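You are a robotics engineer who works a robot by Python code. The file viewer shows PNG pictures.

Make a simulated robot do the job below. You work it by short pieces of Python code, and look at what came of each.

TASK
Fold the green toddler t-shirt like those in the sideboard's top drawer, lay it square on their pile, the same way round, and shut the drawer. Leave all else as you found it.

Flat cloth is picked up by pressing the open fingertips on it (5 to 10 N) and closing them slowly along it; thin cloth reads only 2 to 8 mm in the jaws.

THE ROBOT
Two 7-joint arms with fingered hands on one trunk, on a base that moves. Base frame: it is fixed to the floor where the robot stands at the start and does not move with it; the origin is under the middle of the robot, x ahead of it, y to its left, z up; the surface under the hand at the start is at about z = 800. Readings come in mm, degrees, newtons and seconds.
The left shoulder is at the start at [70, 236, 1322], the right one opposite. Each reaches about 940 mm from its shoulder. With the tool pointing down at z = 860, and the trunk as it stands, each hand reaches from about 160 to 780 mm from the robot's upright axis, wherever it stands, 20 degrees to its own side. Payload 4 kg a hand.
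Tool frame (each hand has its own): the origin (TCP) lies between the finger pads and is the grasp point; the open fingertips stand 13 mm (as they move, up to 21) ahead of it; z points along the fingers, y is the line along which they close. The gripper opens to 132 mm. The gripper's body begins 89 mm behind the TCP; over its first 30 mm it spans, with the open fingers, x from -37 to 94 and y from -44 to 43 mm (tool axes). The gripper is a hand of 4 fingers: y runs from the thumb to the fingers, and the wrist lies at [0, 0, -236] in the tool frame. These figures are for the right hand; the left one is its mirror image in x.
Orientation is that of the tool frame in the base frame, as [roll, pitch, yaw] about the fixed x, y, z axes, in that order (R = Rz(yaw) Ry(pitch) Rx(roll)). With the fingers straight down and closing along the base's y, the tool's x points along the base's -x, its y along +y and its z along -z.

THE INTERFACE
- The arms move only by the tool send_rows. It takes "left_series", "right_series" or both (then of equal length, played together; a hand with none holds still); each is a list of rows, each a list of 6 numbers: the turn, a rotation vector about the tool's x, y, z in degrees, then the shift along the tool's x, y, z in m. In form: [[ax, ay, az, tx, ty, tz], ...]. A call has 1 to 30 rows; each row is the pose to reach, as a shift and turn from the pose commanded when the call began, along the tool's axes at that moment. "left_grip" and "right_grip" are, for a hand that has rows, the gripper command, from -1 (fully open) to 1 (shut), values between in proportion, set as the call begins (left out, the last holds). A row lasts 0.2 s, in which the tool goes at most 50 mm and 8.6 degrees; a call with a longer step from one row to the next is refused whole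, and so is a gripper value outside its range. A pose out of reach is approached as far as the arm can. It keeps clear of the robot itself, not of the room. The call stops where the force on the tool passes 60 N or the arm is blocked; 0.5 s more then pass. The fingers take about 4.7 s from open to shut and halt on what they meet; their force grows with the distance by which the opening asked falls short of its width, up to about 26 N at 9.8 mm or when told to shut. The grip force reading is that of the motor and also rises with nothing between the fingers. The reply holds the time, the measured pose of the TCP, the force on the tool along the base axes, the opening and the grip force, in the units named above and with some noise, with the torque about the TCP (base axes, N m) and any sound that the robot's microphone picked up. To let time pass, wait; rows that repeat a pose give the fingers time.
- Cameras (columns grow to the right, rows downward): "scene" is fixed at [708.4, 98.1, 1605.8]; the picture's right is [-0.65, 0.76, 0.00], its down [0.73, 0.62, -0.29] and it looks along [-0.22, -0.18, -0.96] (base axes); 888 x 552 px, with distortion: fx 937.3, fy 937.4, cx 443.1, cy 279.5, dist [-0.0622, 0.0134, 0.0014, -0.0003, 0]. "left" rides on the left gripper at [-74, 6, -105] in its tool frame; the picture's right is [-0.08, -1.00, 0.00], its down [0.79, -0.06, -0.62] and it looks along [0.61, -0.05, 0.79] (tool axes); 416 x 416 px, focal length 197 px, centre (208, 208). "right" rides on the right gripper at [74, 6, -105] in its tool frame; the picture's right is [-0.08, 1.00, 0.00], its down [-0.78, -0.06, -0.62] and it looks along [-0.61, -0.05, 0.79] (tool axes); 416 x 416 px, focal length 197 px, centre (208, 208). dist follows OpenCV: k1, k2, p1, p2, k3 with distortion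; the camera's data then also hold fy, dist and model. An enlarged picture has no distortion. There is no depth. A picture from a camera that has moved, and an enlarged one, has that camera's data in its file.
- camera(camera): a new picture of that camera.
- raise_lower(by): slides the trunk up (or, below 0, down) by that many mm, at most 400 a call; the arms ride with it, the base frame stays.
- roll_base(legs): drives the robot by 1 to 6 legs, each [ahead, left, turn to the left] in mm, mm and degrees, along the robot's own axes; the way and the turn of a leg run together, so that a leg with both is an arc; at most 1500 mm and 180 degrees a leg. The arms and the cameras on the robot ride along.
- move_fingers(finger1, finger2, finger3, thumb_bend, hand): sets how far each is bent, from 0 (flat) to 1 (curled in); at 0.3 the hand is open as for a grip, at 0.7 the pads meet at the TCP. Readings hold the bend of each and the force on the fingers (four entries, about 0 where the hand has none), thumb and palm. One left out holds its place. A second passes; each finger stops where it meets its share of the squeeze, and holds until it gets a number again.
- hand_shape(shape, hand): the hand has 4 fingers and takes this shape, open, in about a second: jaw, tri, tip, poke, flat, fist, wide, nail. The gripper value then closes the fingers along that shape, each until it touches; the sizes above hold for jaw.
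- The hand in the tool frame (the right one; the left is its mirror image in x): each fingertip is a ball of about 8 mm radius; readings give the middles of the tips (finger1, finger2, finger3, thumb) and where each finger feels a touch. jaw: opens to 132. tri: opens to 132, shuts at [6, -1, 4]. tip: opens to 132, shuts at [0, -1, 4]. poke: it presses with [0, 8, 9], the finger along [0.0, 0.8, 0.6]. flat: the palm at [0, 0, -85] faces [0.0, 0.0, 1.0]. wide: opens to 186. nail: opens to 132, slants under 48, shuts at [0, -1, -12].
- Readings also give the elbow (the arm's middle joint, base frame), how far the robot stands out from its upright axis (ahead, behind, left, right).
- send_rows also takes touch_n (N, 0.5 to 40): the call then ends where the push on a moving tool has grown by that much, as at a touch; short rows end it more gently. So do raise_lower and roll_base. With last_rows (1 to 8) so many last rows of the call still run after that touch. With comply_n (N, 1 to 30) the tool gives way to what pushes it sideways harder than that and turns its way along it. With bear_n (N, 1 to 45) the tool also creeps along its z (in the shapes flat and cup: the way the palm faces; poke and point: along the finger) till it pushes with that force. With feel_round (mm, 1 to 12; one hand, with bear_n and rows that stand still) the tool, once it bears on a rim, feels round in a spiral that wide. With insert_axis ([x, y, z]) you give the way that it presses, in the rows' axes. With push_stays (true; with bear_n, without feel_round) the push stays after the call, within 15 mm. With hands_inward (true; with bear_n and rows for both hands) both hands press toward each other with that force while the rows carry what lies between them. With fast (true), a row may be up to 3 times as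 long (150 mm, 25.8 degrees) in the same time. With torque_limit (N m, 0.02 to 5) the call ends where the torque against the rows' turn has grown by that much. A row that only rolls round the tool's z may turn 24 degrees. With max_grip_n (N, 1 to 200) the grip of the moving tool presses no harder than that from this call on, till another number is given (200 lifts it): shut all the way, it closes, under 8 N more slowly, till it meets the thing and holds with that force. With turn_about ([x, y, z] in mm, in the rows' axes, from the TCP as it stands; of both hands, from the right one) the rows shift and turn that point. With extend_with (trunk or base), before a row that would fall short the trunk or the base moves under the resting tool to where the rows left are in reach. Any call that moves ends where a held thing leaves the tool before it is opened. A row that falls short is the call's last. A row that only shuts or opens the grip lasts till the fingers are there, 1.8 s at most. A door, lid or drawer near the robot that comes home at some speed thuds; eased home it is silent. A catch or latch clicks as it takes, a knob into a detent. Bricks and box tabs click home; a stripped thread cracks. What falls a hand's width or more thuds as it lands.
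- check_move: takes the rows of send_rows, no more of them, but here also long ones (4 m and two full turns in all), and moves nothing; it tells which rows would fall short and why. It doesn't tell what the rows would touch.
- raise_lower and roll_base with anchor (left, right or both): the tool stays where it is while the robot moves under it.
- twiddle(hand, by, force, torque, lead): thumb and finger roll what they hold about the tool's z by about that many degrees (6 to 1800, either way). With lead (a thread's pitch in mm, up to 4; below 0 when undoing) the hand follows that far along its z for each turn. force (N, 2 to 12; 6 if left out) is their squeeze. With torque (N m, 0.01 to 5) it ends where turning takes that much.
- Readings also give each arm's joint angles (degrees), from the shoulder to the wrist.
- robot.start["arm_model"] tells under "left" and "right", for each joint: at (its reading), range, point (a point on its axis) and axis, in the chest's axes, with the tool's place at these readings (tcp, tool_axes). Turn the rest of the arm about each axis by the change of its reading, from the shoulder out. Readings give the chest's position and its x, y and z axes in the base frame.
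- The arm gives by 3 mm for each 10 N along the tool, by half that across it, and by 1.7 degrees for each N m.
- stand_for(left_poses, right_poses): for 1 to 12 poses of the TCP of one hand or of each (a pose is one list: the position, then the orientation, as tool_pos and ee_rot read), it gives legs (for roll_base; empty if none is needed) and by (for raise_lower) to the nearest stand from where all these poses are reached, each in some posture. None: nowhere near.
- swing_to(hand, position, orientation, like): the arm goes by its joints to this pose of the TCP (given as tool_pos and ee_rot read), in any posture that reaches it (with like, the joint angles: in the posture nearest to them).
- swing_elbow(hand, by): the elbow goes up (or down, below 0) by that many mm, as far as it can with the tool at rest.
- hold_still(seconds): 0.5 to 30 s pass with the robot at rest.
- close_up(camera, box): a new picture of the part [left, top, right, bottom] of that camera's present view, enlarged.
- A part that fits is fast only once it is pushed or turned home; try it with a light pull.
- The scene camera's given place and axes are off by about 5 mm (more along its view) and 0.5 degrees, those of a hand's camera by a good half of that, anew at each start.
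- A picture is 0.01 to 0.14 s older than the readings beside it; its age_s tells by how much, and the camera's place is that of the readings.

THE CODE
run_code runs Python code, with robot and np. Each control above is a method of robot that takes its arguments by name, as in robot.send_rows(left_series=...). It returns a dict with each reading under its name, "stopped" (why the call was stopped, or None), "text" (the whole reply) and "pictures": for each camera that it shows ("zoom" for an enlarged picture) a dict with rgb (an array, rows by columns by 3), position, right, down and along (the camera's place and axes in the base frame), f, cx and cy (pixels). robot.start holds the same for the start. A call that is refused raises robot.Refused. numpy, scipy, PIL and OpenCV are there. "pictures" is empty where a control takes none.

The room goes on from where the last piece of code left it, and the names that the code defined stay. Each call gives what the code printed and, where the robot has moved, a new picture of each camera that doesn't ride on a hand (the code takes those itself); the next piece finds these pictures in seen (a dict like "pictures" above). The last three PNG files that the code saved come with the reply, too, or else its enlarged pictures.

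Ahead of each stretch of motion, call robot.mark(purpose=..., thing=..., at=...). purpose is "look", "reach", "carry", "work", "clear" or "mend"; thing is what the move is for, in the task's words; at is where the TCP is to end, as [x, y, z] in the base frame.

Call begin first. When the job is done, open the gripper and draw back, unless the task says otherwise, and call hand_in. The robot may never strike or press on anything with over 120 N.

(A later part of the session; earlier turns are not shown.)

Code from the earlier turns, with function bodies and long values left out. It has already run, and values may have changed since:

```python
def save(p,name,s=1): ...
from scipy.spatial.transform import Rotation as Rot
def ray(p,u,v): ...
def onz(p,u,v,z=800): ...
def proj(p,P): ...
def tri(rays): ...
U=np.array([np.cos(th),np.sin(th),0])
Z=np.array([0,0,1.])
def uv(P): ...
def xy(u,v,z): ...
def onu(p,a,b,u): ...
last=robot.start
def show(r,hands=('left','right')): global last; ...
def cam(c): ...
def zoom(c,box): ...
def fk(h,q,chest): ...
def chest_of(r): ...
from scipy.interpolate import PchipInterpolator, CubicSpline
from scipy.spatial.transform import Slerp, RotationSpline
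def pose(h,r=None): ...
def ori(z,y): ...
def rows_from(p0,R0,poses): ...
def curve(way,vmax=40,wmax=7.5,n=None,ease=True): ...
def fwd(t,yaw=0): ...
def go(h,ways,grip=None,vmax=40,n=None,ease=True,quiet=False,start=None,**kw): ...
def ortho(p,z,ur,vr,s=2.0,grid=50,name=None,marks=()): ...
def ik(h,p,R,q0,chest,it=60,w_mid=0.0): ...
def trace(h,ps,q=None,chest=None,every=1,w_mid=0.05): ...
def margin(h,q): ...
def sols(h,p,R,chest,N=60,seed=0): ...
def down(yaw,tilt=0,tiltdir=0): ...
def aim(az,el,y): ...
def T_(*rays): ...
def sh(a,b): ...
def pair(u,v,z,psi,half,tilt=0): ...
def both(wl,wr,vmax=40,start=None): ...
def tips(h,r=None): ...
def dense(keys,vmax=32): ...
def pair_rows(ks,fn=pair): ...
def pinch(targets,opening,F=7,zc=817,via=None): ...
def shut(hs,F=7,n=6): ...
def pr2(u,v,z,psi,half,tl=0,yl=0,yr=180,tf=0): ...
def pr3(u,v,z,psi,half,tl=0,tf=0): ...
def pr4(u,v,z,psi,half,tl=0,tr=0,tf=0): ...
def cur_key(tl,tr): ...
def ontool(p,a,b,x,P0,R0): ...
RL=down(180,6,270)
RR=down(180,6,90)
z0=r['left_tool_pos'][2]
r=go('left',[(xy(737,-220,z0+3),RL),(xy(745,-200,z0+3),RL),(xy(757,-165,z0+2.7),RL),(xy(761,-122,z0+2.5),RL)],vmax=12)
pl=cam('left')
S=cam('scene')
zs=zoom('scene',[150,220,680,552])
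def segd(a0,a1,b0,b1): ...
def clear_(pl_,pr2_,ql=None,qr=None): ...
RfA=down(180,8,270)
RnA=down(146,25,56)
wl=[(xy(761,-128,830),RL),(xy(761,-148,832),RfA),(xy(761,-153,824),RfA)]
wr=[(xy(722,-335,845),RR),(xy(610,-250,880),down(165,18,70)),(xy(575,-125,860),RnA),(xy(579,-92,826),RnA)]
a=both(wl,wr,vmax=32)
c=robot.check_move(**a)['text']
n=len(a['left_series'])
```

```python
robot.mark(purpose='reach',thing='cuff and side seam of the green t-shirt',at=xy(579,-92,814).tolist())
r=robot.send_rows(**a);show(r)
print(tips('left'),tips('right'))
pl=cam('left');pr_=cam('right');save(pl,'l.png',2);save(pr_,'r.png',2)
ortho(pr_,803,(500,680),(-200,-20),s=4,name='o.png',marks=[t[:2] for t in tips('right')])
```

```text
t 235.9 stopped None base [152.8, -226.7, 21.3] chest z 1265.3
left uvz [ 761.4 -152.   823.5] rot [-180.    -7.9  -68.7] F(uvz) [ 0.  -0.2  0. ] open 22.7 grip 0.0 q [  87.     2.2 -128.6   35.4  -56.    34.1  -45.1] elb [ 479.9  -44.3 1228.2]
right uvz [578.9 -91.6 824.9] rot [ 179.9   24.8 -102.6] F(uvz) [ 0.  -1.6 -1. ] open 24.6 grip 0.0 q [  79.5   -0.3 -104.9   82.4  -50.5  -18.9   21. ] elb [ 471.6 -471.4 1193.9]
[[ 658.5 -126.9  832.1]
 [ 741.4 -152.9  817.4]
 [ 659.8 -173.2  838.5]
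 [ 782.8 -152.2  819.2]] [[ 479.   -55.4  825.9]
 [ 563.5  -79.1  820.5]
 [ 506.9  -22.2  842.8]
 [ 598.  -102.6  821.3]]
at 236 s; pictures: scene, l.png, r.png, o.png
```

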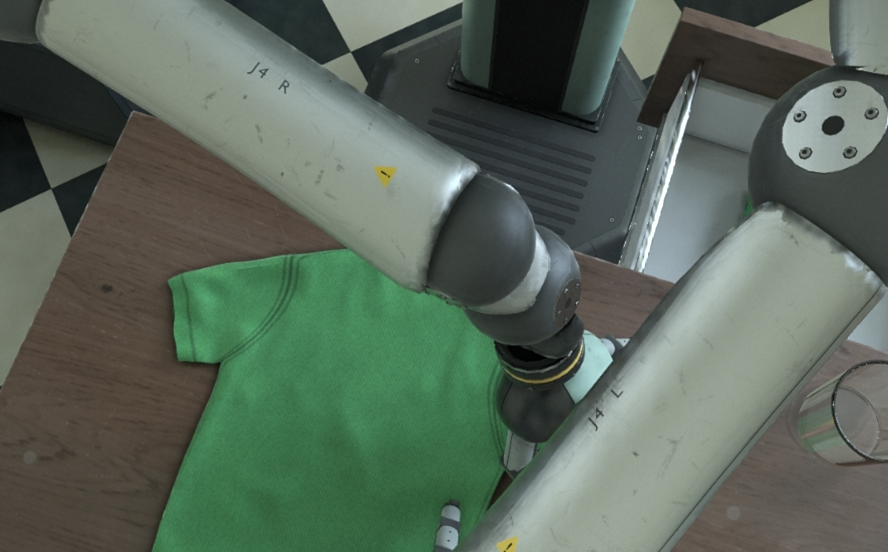

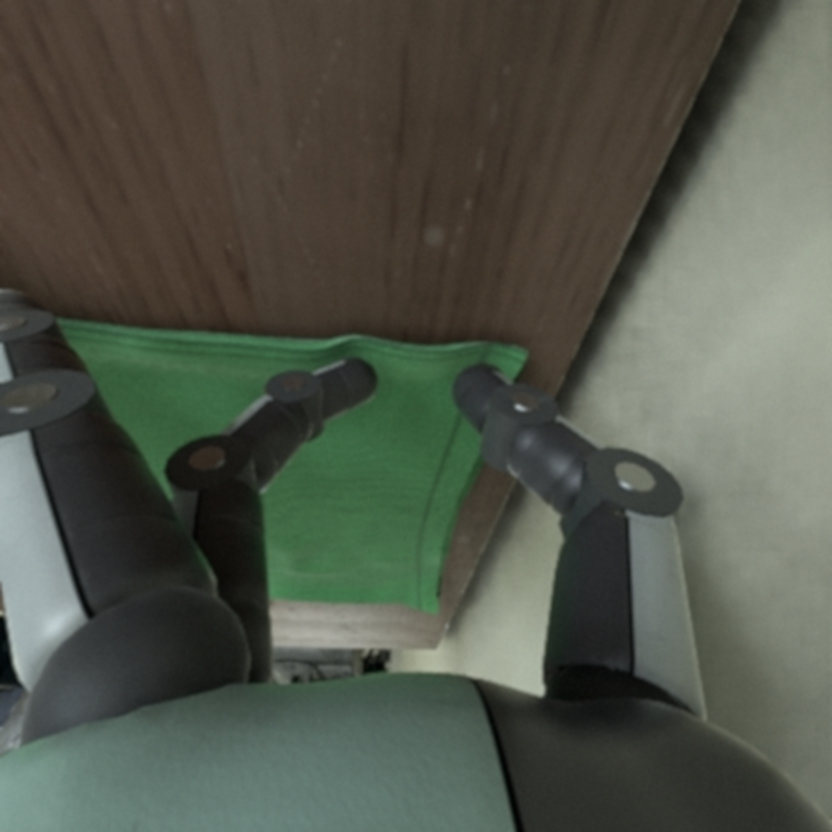

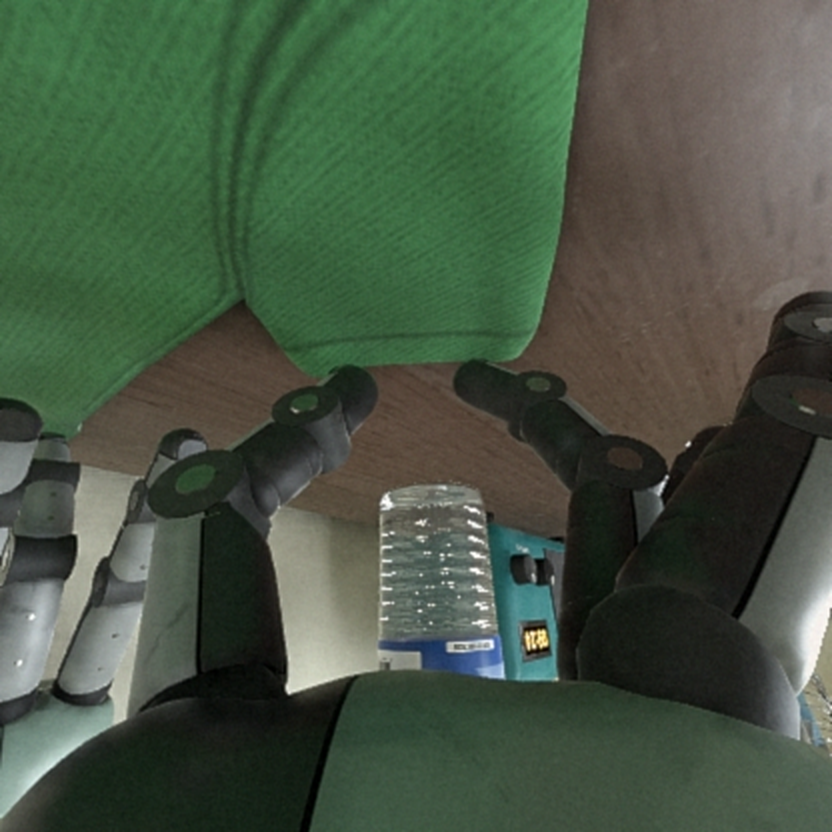

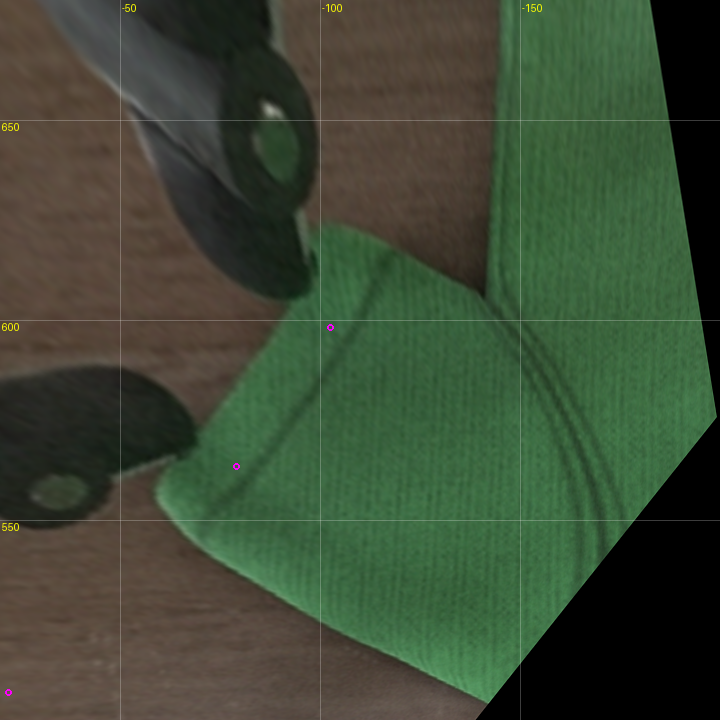

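```python
a={}
for h,(u,v,R) in {'left':(761,-152,RfA),'right':(579,-92,RnA)}.items():
    rr=rows_from(*pose(h),curve([pose(h),(xy(u,v,816),R)],n=2));a[h+'_series']=rr+[rr[-1]]*4
r=robot.send_rows(**a,bear_n=7);show(r)
r=shut(['left','right'])
print(tips('left'),tips('right'))
save(cam('left'),'l.png',2);save(cam('right'),'r.png',2)
```

```text
t 237.4 stopped None base [152.8, -226.7, 21.2] chest z 1265.5
left uvz [ 761.5 -153.8  812.2] rot [-179.8   -7.9  -68.7] F(uvz) [-0.1  0.9  6.1] open 25.4 grip 0.1 q [  85.2    0.6 -130.2   32.1  -54.7   35.6  -45.1] elb [ 477.5  -53.  1215.9]
right uvz [580.7 -89.8 812.8] rot [-179.6   25.2 -102.7] F(uvz) [-0.2 -3.5  6.4] open 24.7 grip 0.1 q [  78.1   -1.  -105.8   80.4  -48.8  -19.6   19.7] elb [ 469.8 -467.6 1186. ]
t 240.6 stopped None base [152.8, -226.7, 21.3] chest z 1265.5
left uvz [ 762.4 -154.8  812.9] rot [-179.4   -8.2  -68.3] F(uvz) [-0.2 -0.7  8. ] open 0.0 grip 26.1 q [  85.4    1.2 -129.2   33.1  -54.7   34.4  -44.8] elb [ 477.9  -49.7 1217.9]
right uvz [581.2 -89.2 813.8] rot [-179.8   25.3 -102.8] F(uvz) [ 1.  -2.6  6.7] open 0.0 grip 25.9 q [  78.2   -0.9 -105.6   80.4  -48.9  -19.4   19.6] elb [ 469.8 -467.6 1186. ]
[[-23.4, 82.6, 1.9], [0.2, 6.3, 4.8], [23.5, 82.3, 1.7], [0.3, -9.5, 4.2]]
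[[23.7, 86.7, -1.3], [-0.2, 5.3, 5.2], [-22.7, 78.0, 3.6], [-0.1, -10.9, 4.8]]
[[ 679.7 -132.5  806.8]
 [ 756.1 -155.8  808.1]
 [ 680.2 -178.9  813.7]
 [ 771.9 -155.7  808.9]] [[497.2 -58.6 804.6]
 [578.2 -84.3 809.2]
 [529.2 -27.  820. ]
 [591.4 -93.6 809.5]]
at 241 s; pictures: scene, l.png, r.png
```

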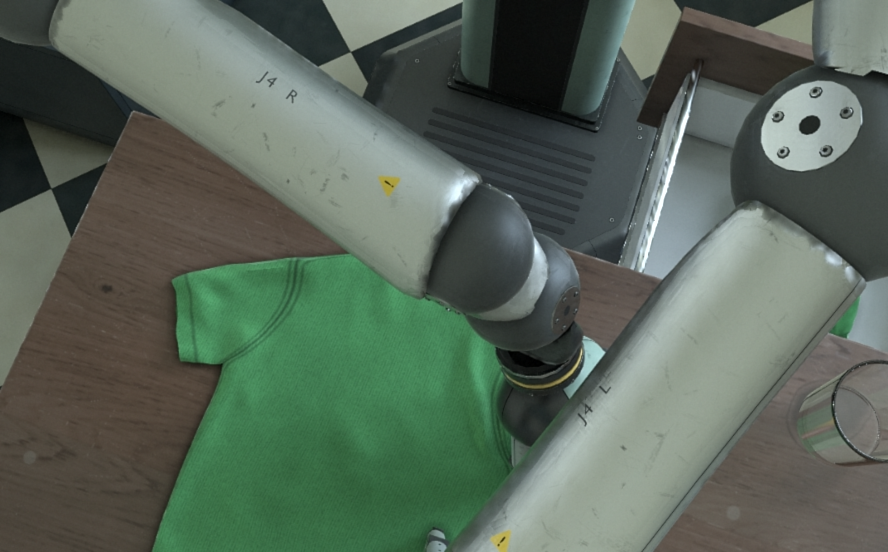

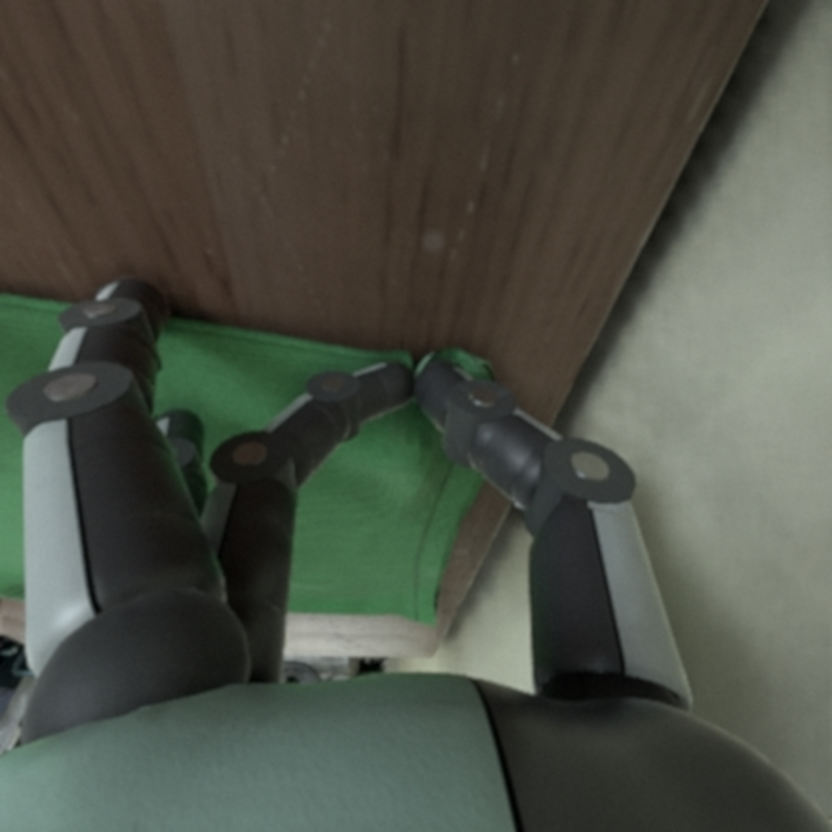

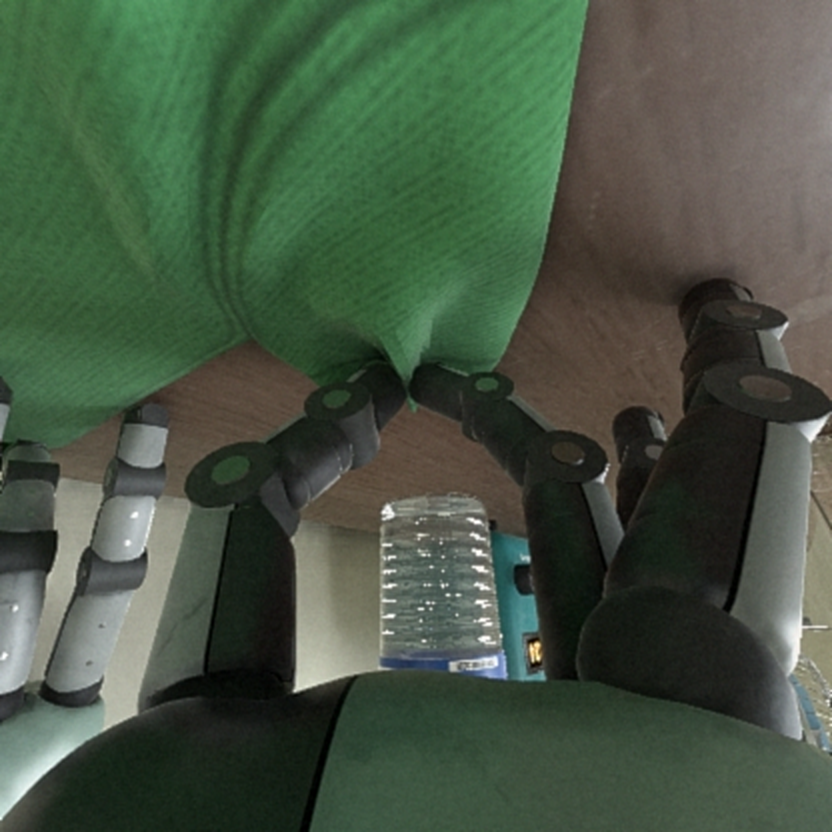

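```python
save(zoom('left',[170,155,260,245]),'z.png',2)
S=cam('scene');ortho(S,803,(430,780),(-500,-40),s=2,name='o.png')
```

```text
at 241 s; pictures: z.png, o.png
```

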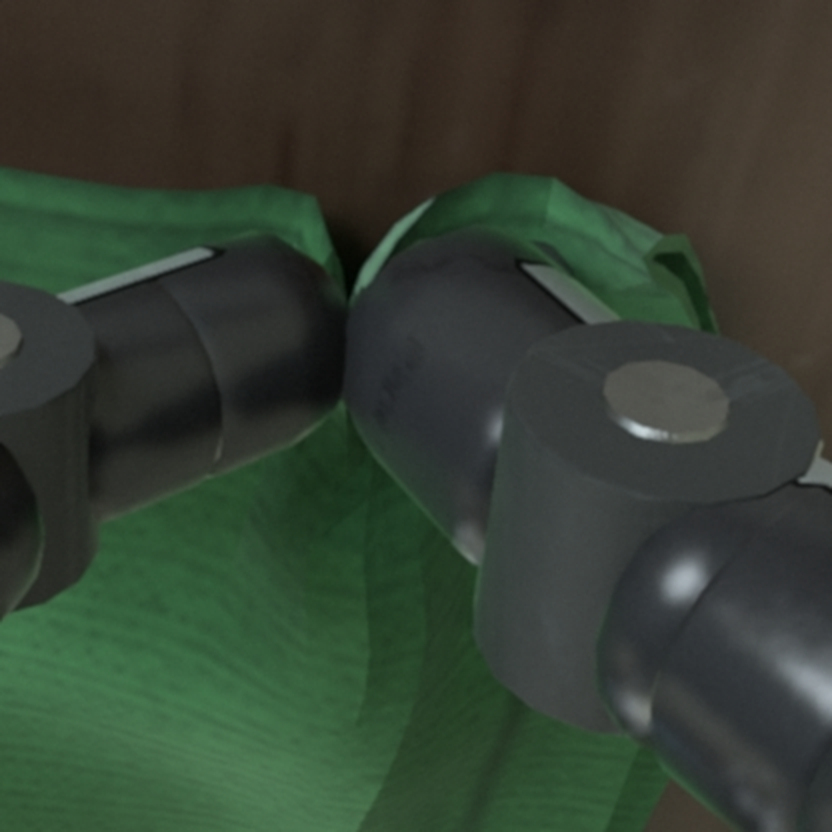

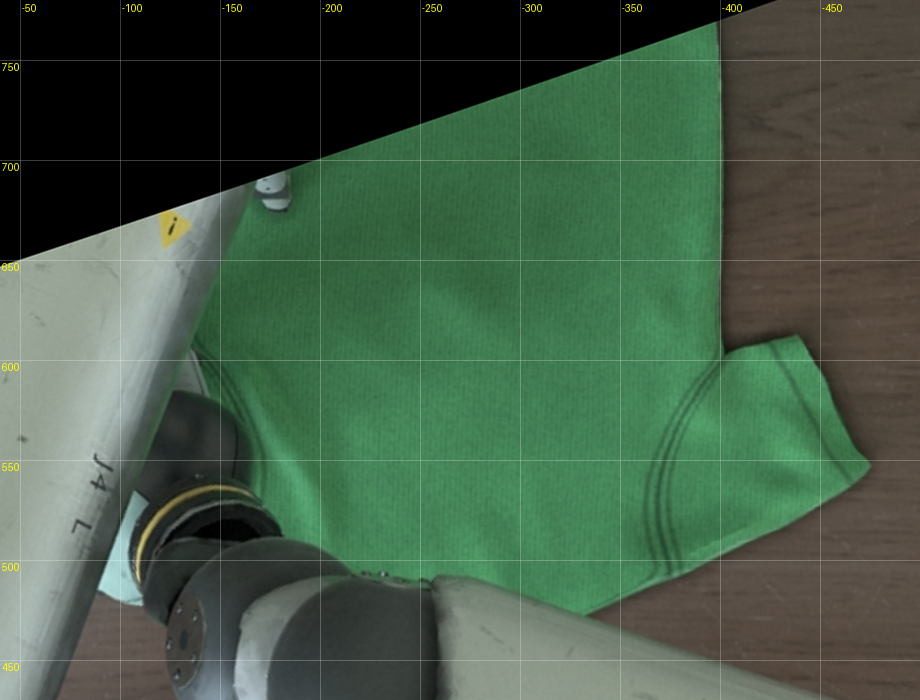

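```python
def sidefold(far,near,ths):
    "far/near: dict(u0,u1,v0,v1,h,R(t)); returns poses for angles ths"
    out=[]
    for D in (far,near):
        ps=[]
        for th in ths:
            s=(1-np.cos(np.radians(th)))/2;t=th/180
            z=D['z0']+(D['z1']-D['z0'])*t+D['h']*np.sin(np.radians(th))
            ps.append((xy(D['u0']+(D['u1']-D['u0'])*t,D['v0']+(D['v1']-D['v0'])*s,z),D['R'](t)))
        out.append(ps)
    return out
farA=dict(u0=762,u1=756,v0=-155,v1=-232,z0=814,z1=822,h=26,R=lambda t:down(180,8-10*t,270))
nearA=dict(u0=581,u1=583,v0=-89,v1=-295,z0=815,z1=823,h=72,R=lambda t:down(146+62*t,25-12*t,56+62*t))
ths=[4,11,20,31,43,56,69,82,95,108,120,131,141,149,154]
pf,pn=sidefold(farA,nearA,ths)
clear_(pf,pn)
a=dict(left_series=rows_from(*pose('left'),pf),right_series=rows_from(*pose('right'),pn))
c=robot.check_move(**a)['text'];print(c[:200])
if c.startswith('every'):
    robot.mark(purpose='work',thing='first side fold of the green t-shirt',at=xy(583,-295,823).tolist())
    r=robot.send_rows(**a);show(r)
    pl=cam('left');pr_=cam('right');save(pl,'l.png',2);save(pr_,'r.png',2)
    S=cam('scene');ortho(S,806,(430,780),(-500,-40),s=2,name='o.png')
```

```text
[(149, 0, 0), (143, 0, 0), (136, 0, 0), (129, 0, 0), (125, 0, 0), (125, 0, 0), (127, 0, 0), (132, 0, 0), (137, 0, 0), (143, 0, 0), (145, 10, 0), (144, 29, 0), (142, 46, 0), (140, 59, 0), (138, 66, 0)]
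[  86.  -17. -147.   24.  -45.   53.  -23.] [  87.   20. -105.   87.  -63.    8.  -42.]
left hand would fall short: row 13, 14, 15 (row 13: joint 3 at its end (1 is at the shoulder); short by 5.0 mm and 1.0 degrees; another posture of the arm reaches the last pose; with extend_with the r
at 241 s; pictures: scene
```

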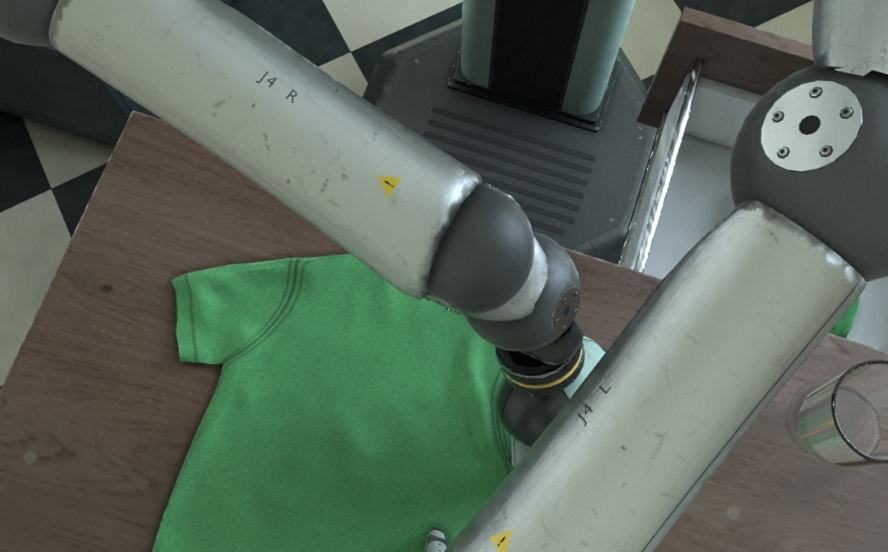

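```python
def dn2(yaw,tilt,tdir,tf=0):
    return Rot.from_rotvec(np.cross(-Z,U)*np.radians(tf)).as_matrix()@down(yaw,tilt,tdir)
farA=dict(u0=762,u1=754,v0=-155,v1=-232,z0=814,z1=825,h=25,R=lambda t:dn2(180,8+1*t,270,3*min(1,2*t)))
nearA=dict(u0=581,u1=582,v0=-89,v1=-295,z0=815,z1=824,h=72,R=lambda t:down(146+60*t*t*(3-2*t),25+8*np.sin(np.pi*min(1,t*1.3))-11*t,56+60*t**2))
pf,pn=sidefold(farA,nearA,ths)
clear_(pf,pn)
a=dict(left_series=rows_from(*pose('left'),pf),right_series=rows_from(*pose('right'),pn))
c=robot.check_move(**a)['text'];print(c[:200])
if c.startswith('every'):
    robot.mark(purpose='work',thing='first side fold of the green t-shirt',at=xy(583,-295,823).tolist())
    r=robot.send_rows(**a);show(r)
    pl=cam('left');pr_=cam('right');save(pl,'l.png',2);save(pr_,'r.png',2)
    S=cam('scene');ortho(S,806,(430,780),(-500,-40),s=2,name='o.png')
```

```text
[(153, 0, 0), (153, 0, 0), (155, 0, 0), (160, 0, 0), (167, 0, 0), (175, 0, 0), (176, 0, 0), (174, 0, 0), (174, 0, 0), (175, 0, 0), (177, 0, 0), (179, 0, 0), (180, 0, 0), (182, 0, 0), (182, 0, 0)]
[  84.   -5. -117.   29.  -62.   25.  -49.] [  85.   22. -103.   90.  -62.    4.  -45.]
every row is in reach
left fingertips at the last pose, as now bent (base frame): [[703.0, 56.0, 821.0], [778.0, 61.0, 826.0], [717.0, 13.0, 828.0], [793.0, 67.0, 827.0]]
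right fingertips at the last 
t 244.9 stopped None base [152.8, -226.7, 21.2] chest z 1266.7
left uvz [ 753.5 -227.8  830.7] rot [-177.6   -8.4  -69. ] F(uvz) [0.2 0.  0.2] open 0.0 grip 26.1 q [  87.2   -2.1 -123.7   38.3  -56.4   27.4  -39.7] elb [ 478.   -71.4 1233. ]
right uvz [ 582.  -285.6  850.7] rot [-176.7   15.4  -45.3] F(uvz) [-0.2 -1.8  0.3] open 0.0 grip 11.7 q [  94.4   19.6 -117.5   92.6  -49.8   10.1  -38.7] elb [ 468.6 -593.8 1277.9]
at 245 s; pictures: scene, l.png, r.png, o.png
```

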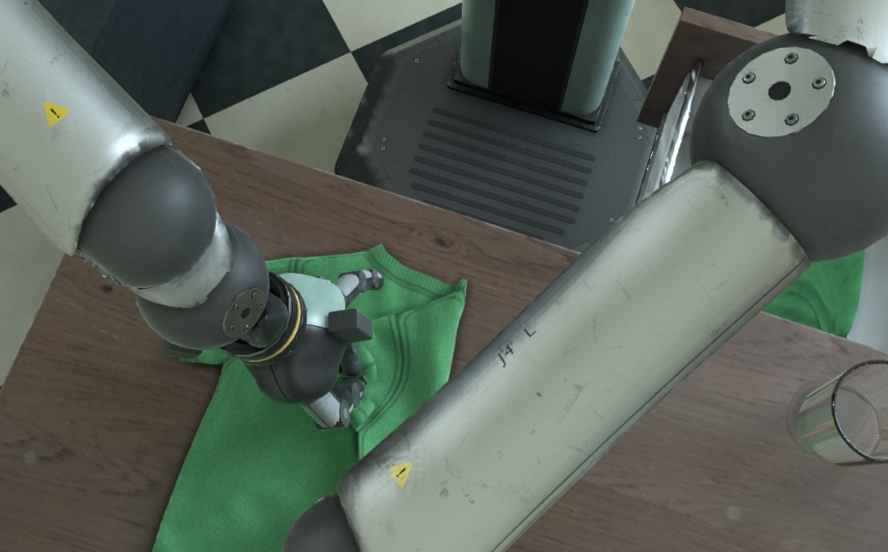

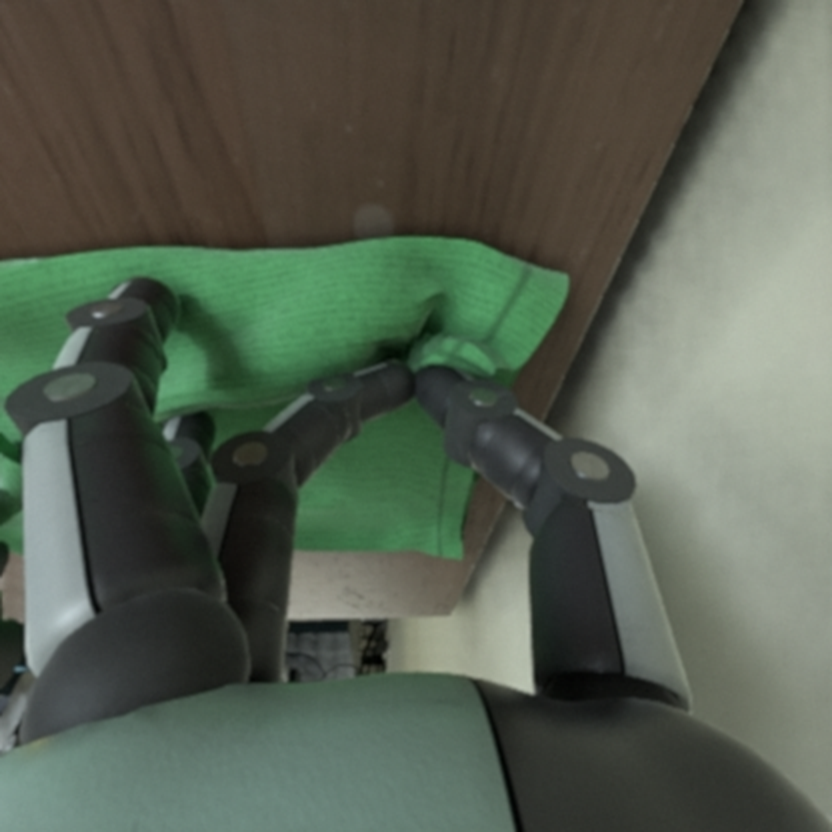

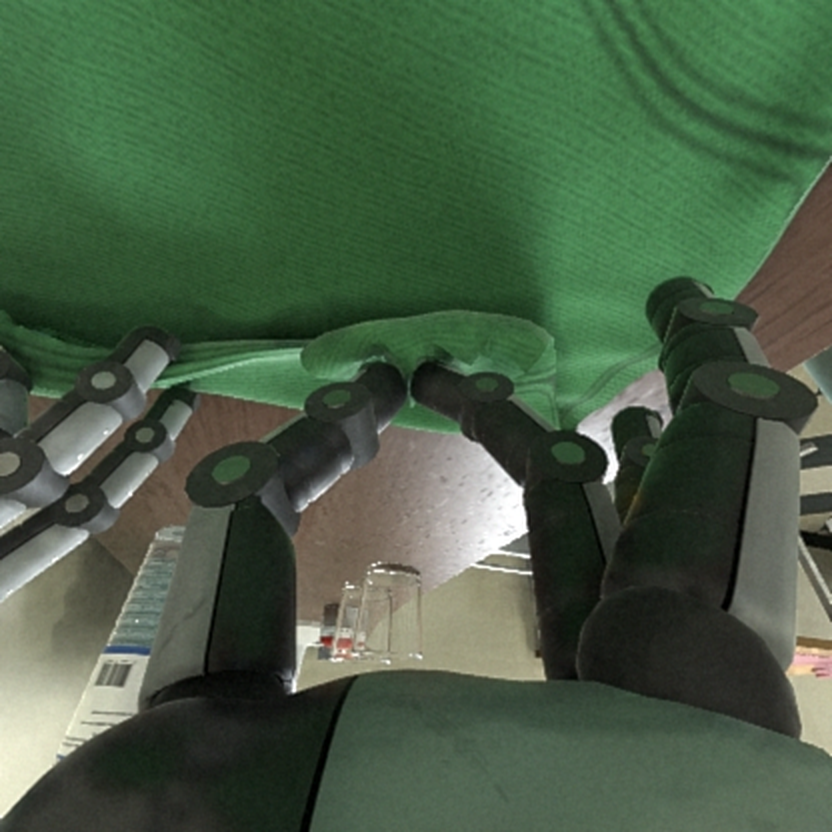

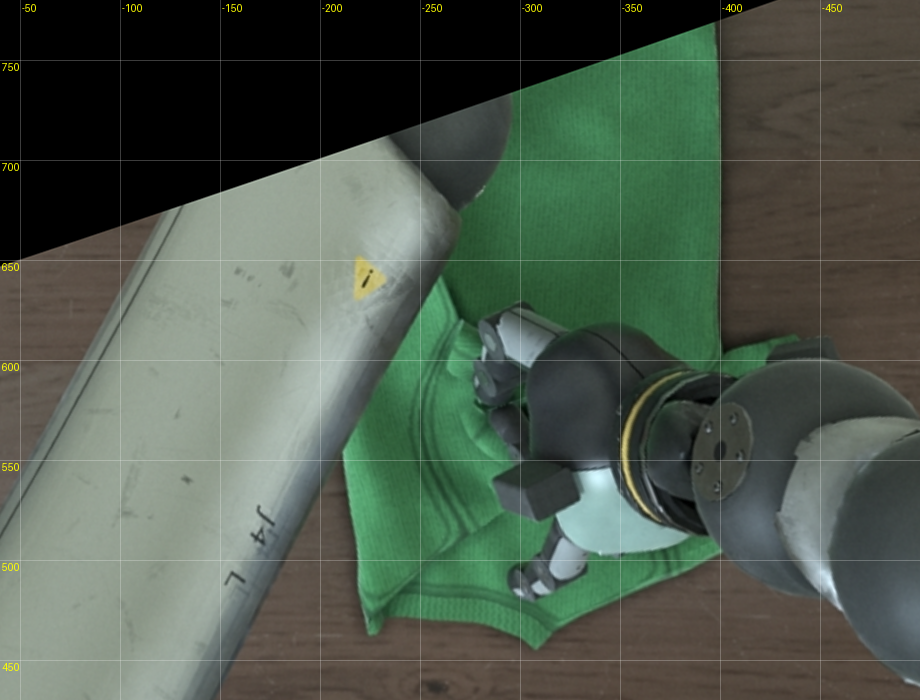

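```python
ortho(pl,807,(620,830),(-300,-130),s=4,name='o.png')
save(zoom('scene',[300,230,500,470]),'z.png',1)
save(zoom('right',[130,130,300,230]),'z2.png',2)
```

```text
at 245 s; pictures: o.png, z.png, z2.png
```

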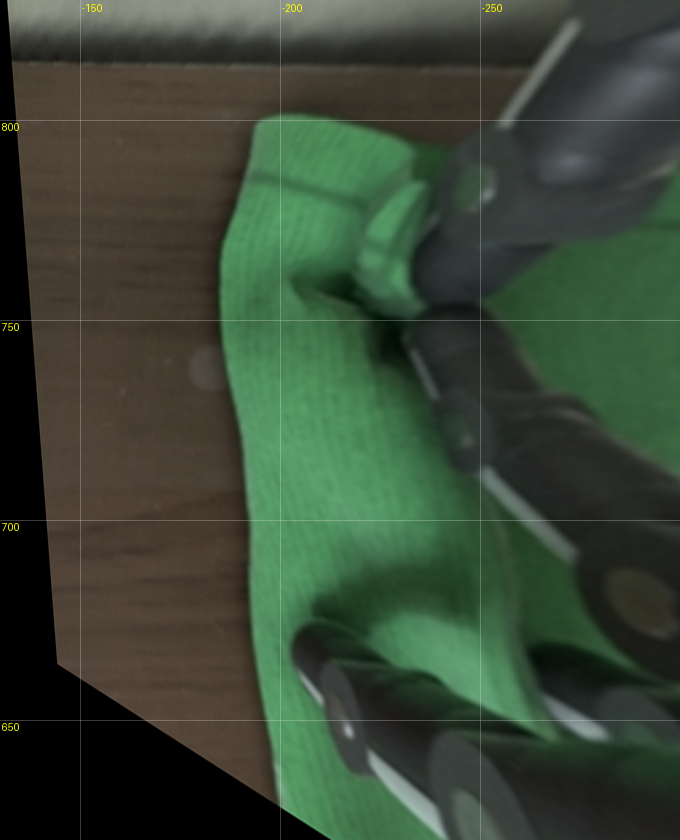

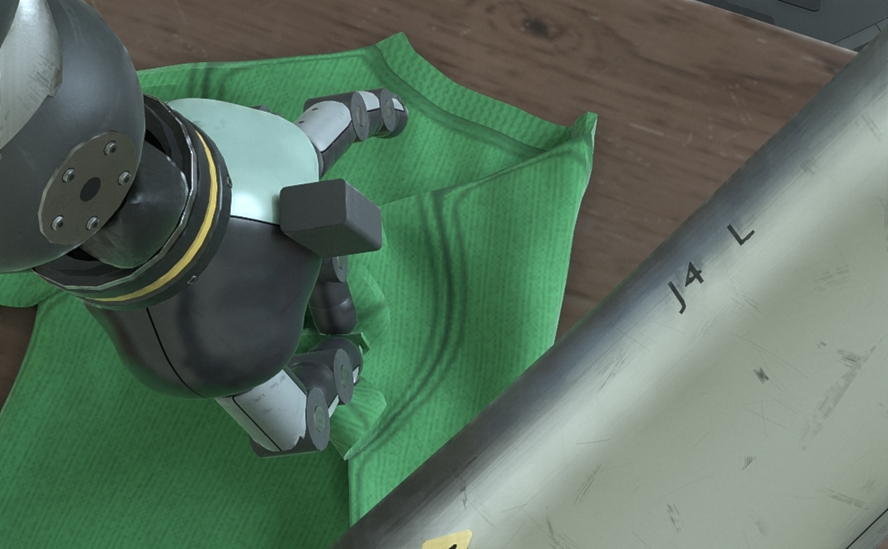

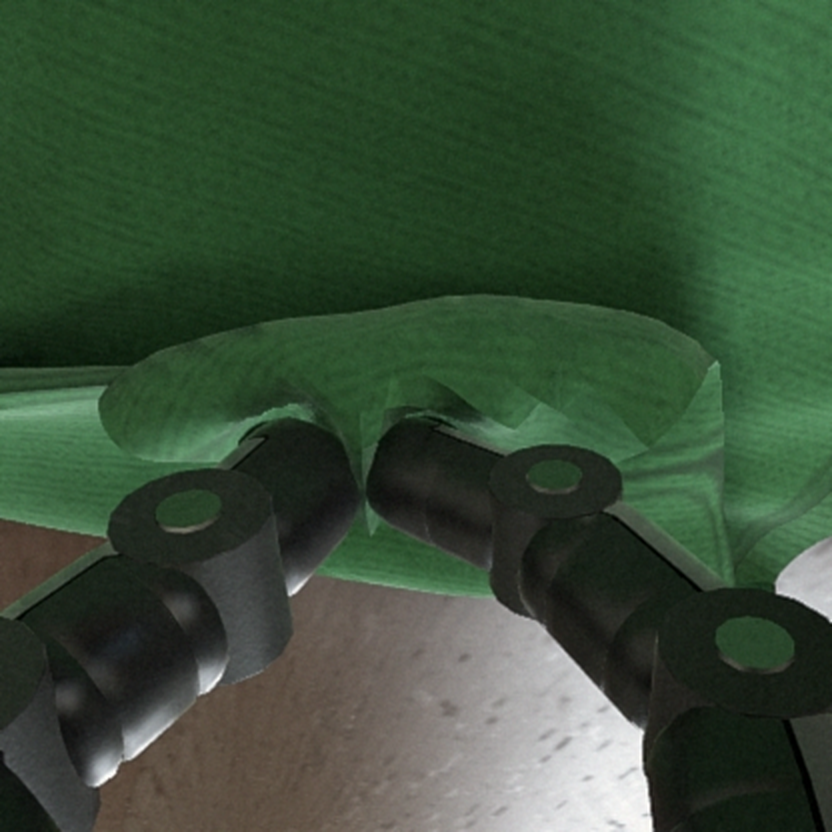

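```python
robot.mark(purpose='work',thing='first side fold of the green t-shirt',at=xy(578,-255,834).tolist())
Rn=down(200,8,110)
wr=[(xy(578,-250,862),Rn),(xy(576,-226,864),Rn),(xy(577,-243,848),Rn),(xy(578,-253,833),Rn)]
Rf=farA['R'](1)
wl=[(xy(754,-229,831),Rf),(xy(754,-231,831),Rf),(xy(754,-234,829),Rf),(xy(754,-237,827),Rf)]
a=both(wl,wr,vmax=12);c=robot.check_move(**a)['text'];print(c[:100],len(a['left_series']))
if c.startswith('every'):
    r=robot.send_rows(**a);show(r)
    pl=cam('left');pr_=cam('right');ortho(pl,807,(620,830),(-300,-130),s=4,name='o2.png');save(pr_,'r.png',2)
    S=cam('scene');ortho(S,806,(430,780),(-500,-40),s=2,name='o.png')
```

```text
every row is in reach
left fingertips at the last pose, as now bent (base frame): [[708.0, 48.0, 816 11
t 247.4 stopped None base [152.8, -226.7, 21.3] chest z 1266.7
left uvz [ 753.6 -236.6  827.7] rot [-176.9   -9.1  -69.2] F(uvz) [-0.  -0.1  0.1] open 0.0 grip 26.4 q [  86.7   -2.3 -122.8   38.6  -55.6   26.2  -39.2] elb [ 477.7  -72.3 1230.1]
right uvz [ 577.3 -252.6  832.4] rot [179.8   8.  -48.8] F(uvz) [ 0.1 -1.   0.3] open 0.0 grip 12.0 q [  92.9    8.1 -117.5   85.2  -56.4    9.2  -31.6] elb [ 479.3 -525.1 1270. ]
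at 247 s; pictures: scene, o2.png, r.png, o.png
```

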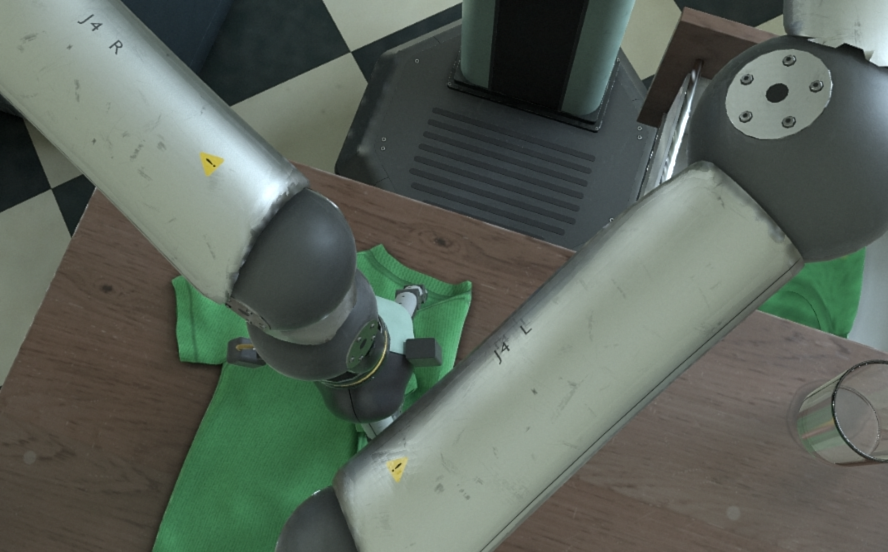

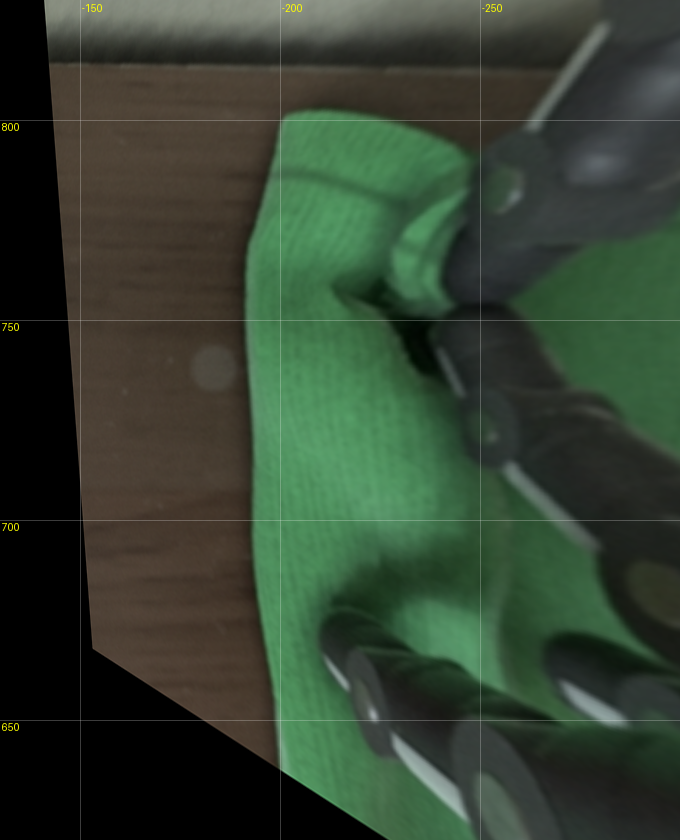

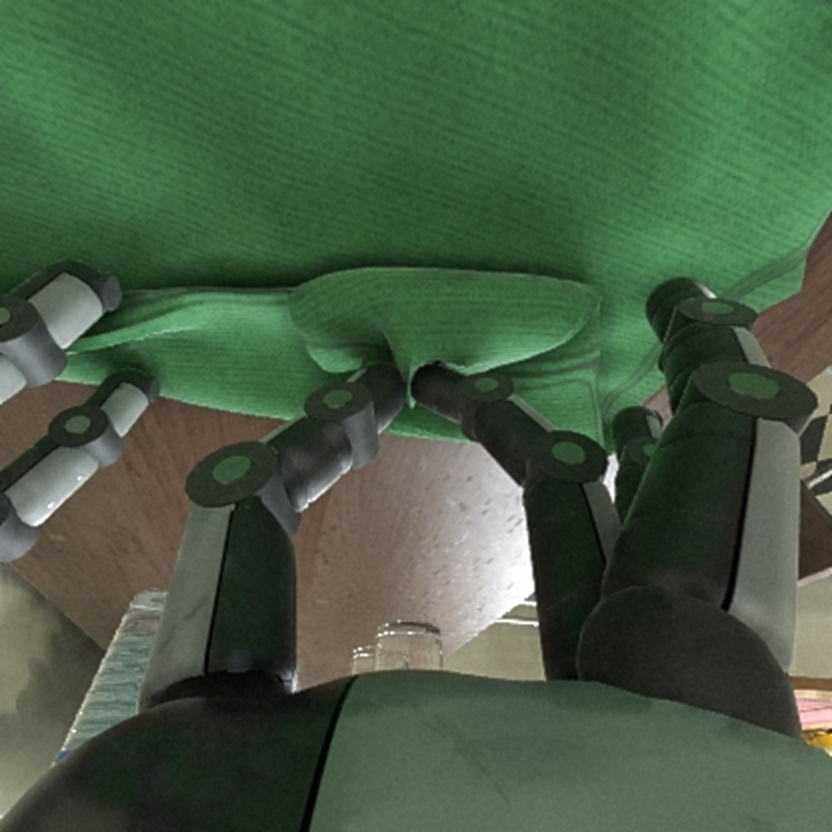

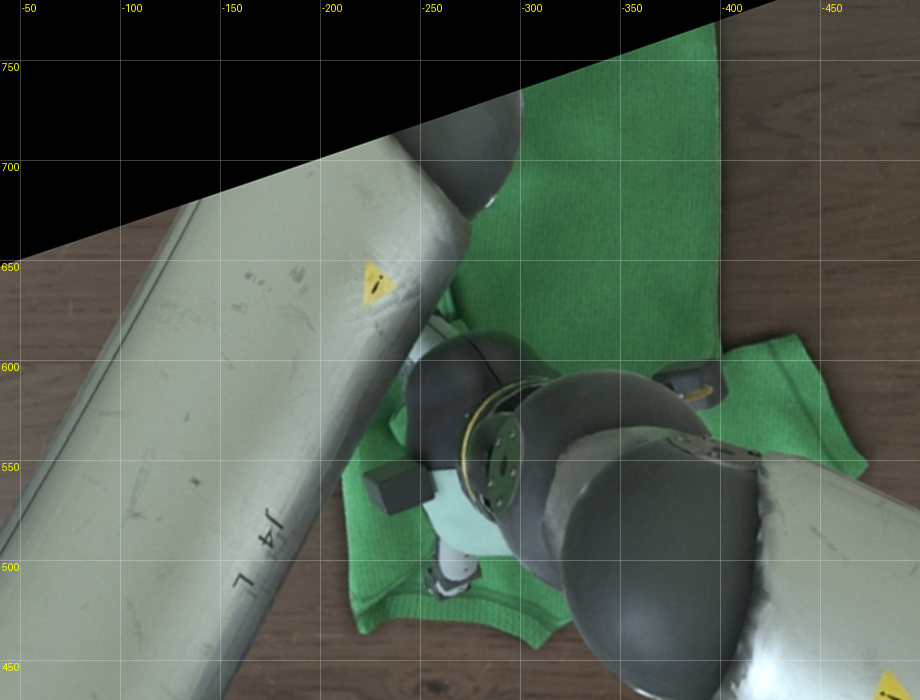

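```python
robot.mark(purpose='mend',thing='first side fold of the green t-shirt',at=xy(578,-262,830).tolist())
nr=[(579,-236,872,195,14),(580,-205,903,182,22),(580,-170,893,168,26),(580,-150,878,162,26),(580,-172,886,168,28),(579,-200,889,178,32),(578,-230,874,190,34),(577,-250,852,198,32),(577,-259,834,202,26)]
fr=[(755,-222,840),(757,-200,846),(758,-186,843),(759,-180,840),(758,-186,842),(757,-198,843),(756,-216,840),(755,-230,833),(754,-237,827)]
wr=[(xy(u,v,z),down(y,t,y-90)) for u,v,z,y,t in nr];wl=[(xy(*p),Rf) for p in fr]
def sync(wl,wr,per=2):
    "same waypoint timing for both hands"
    out=[]
    for h,w in (('left',wl),('right',wr)):
        w=[pose(h)]+w;s=np.arange(len(w));P=PchipInterpolator(s,np.array([x[0] for x in w]));sl=Slerp(s,Rot.from_matrix(np.array([x[1] for x in w])))
        t=np.linspace(0,s[-1],int(round(per*s[-1]))+1)[1:]
        out.append(list(zip(P(t),sl(t).as_matrix())))
    return out
pf,pn=sync(wl,wr,2.4)
clear_(pf,pn)
a=dict(left_series=rows_from(*pose('left'),pf),right_series=rows_from(*pose('right'),pn))
c=robot.check_move(**a)['text'];print(c[:600],len(pf))
if c.startswith('every'):
    r=robot.send_rows(**a);show(r)
    pl=cam('left');pr_=cam('right');ortho(pl,807,(620,830),(-300,-130),s=4,name='o2.png');save(pr_,'r.png',2)
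    S=cam('scene');ortho(S,806,(430,780),(-500,-40),s=2,name='o.png')
```

```text
[(149, 0, 0), (154, 0, 0), (161, 0, 0), (168, 0, 0), (173, 0, 0), (174, 0, 0), (175, 0, 0), (176, 0, 0), (174, 0, 0), (174, 0, 0), (177, 0, 0), (176, 0, 0), (175, 0, 0), (175, 0, 0), (176, 0, 0), (176, 0, 0), (177, 0, 0), (176, 0, 0), (176, 0, 0), (175, 0, 0), (174, 0, 0), (173, 0, 0)]
[  83.   -6. -118.   28.  -61.   25.  -48.] [ 79.  22. -99.  81. -59.  12. -52.]
every row is in reach
left fingertips at the last pose, as now bent (base frame): [[708.0, 48.0, 816.0], [783.0, 52.0, 821.0], [725.0, 5.0, 823.0], [798.0, 58.0, 823.0]]
right fingertips at the last pose, as now bent (base frame): [[589.0, -97.0, 820.0], [627.0, -32.0, 829.0], [561.0, -67.0, 841.0], [640.0, -20.0, 830.0]] 22
t 252.9 stopped None base [152.8, -226.7, 21.3] chest z 1266.6
left uvz [ 754.8 -235.6  826.3] rot [-176.9   -9.1  -69.2] F(uvz) [-0.1 -0.5  0. ] open 0.0 grip 26.3 q [  86.4   -2.5 -122.8   37.8  -55.7   26.4  -39.7] elb [ 476.8  -74.1 1228. ]
right uvz [ 577.9 -259.   834.9] rot [179.9  26.1 -46.8] F(uvz) [-0.7 -2.7  0.7] open 0.0 grip 11.8 q [  89.3   19.6 -116.3   85.6  -44.4   19.2  -42.1] elb [ 467.6 -593.4 1249. ]
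at 253 s; pictures: scene, o2.png, r.png, o.png
```

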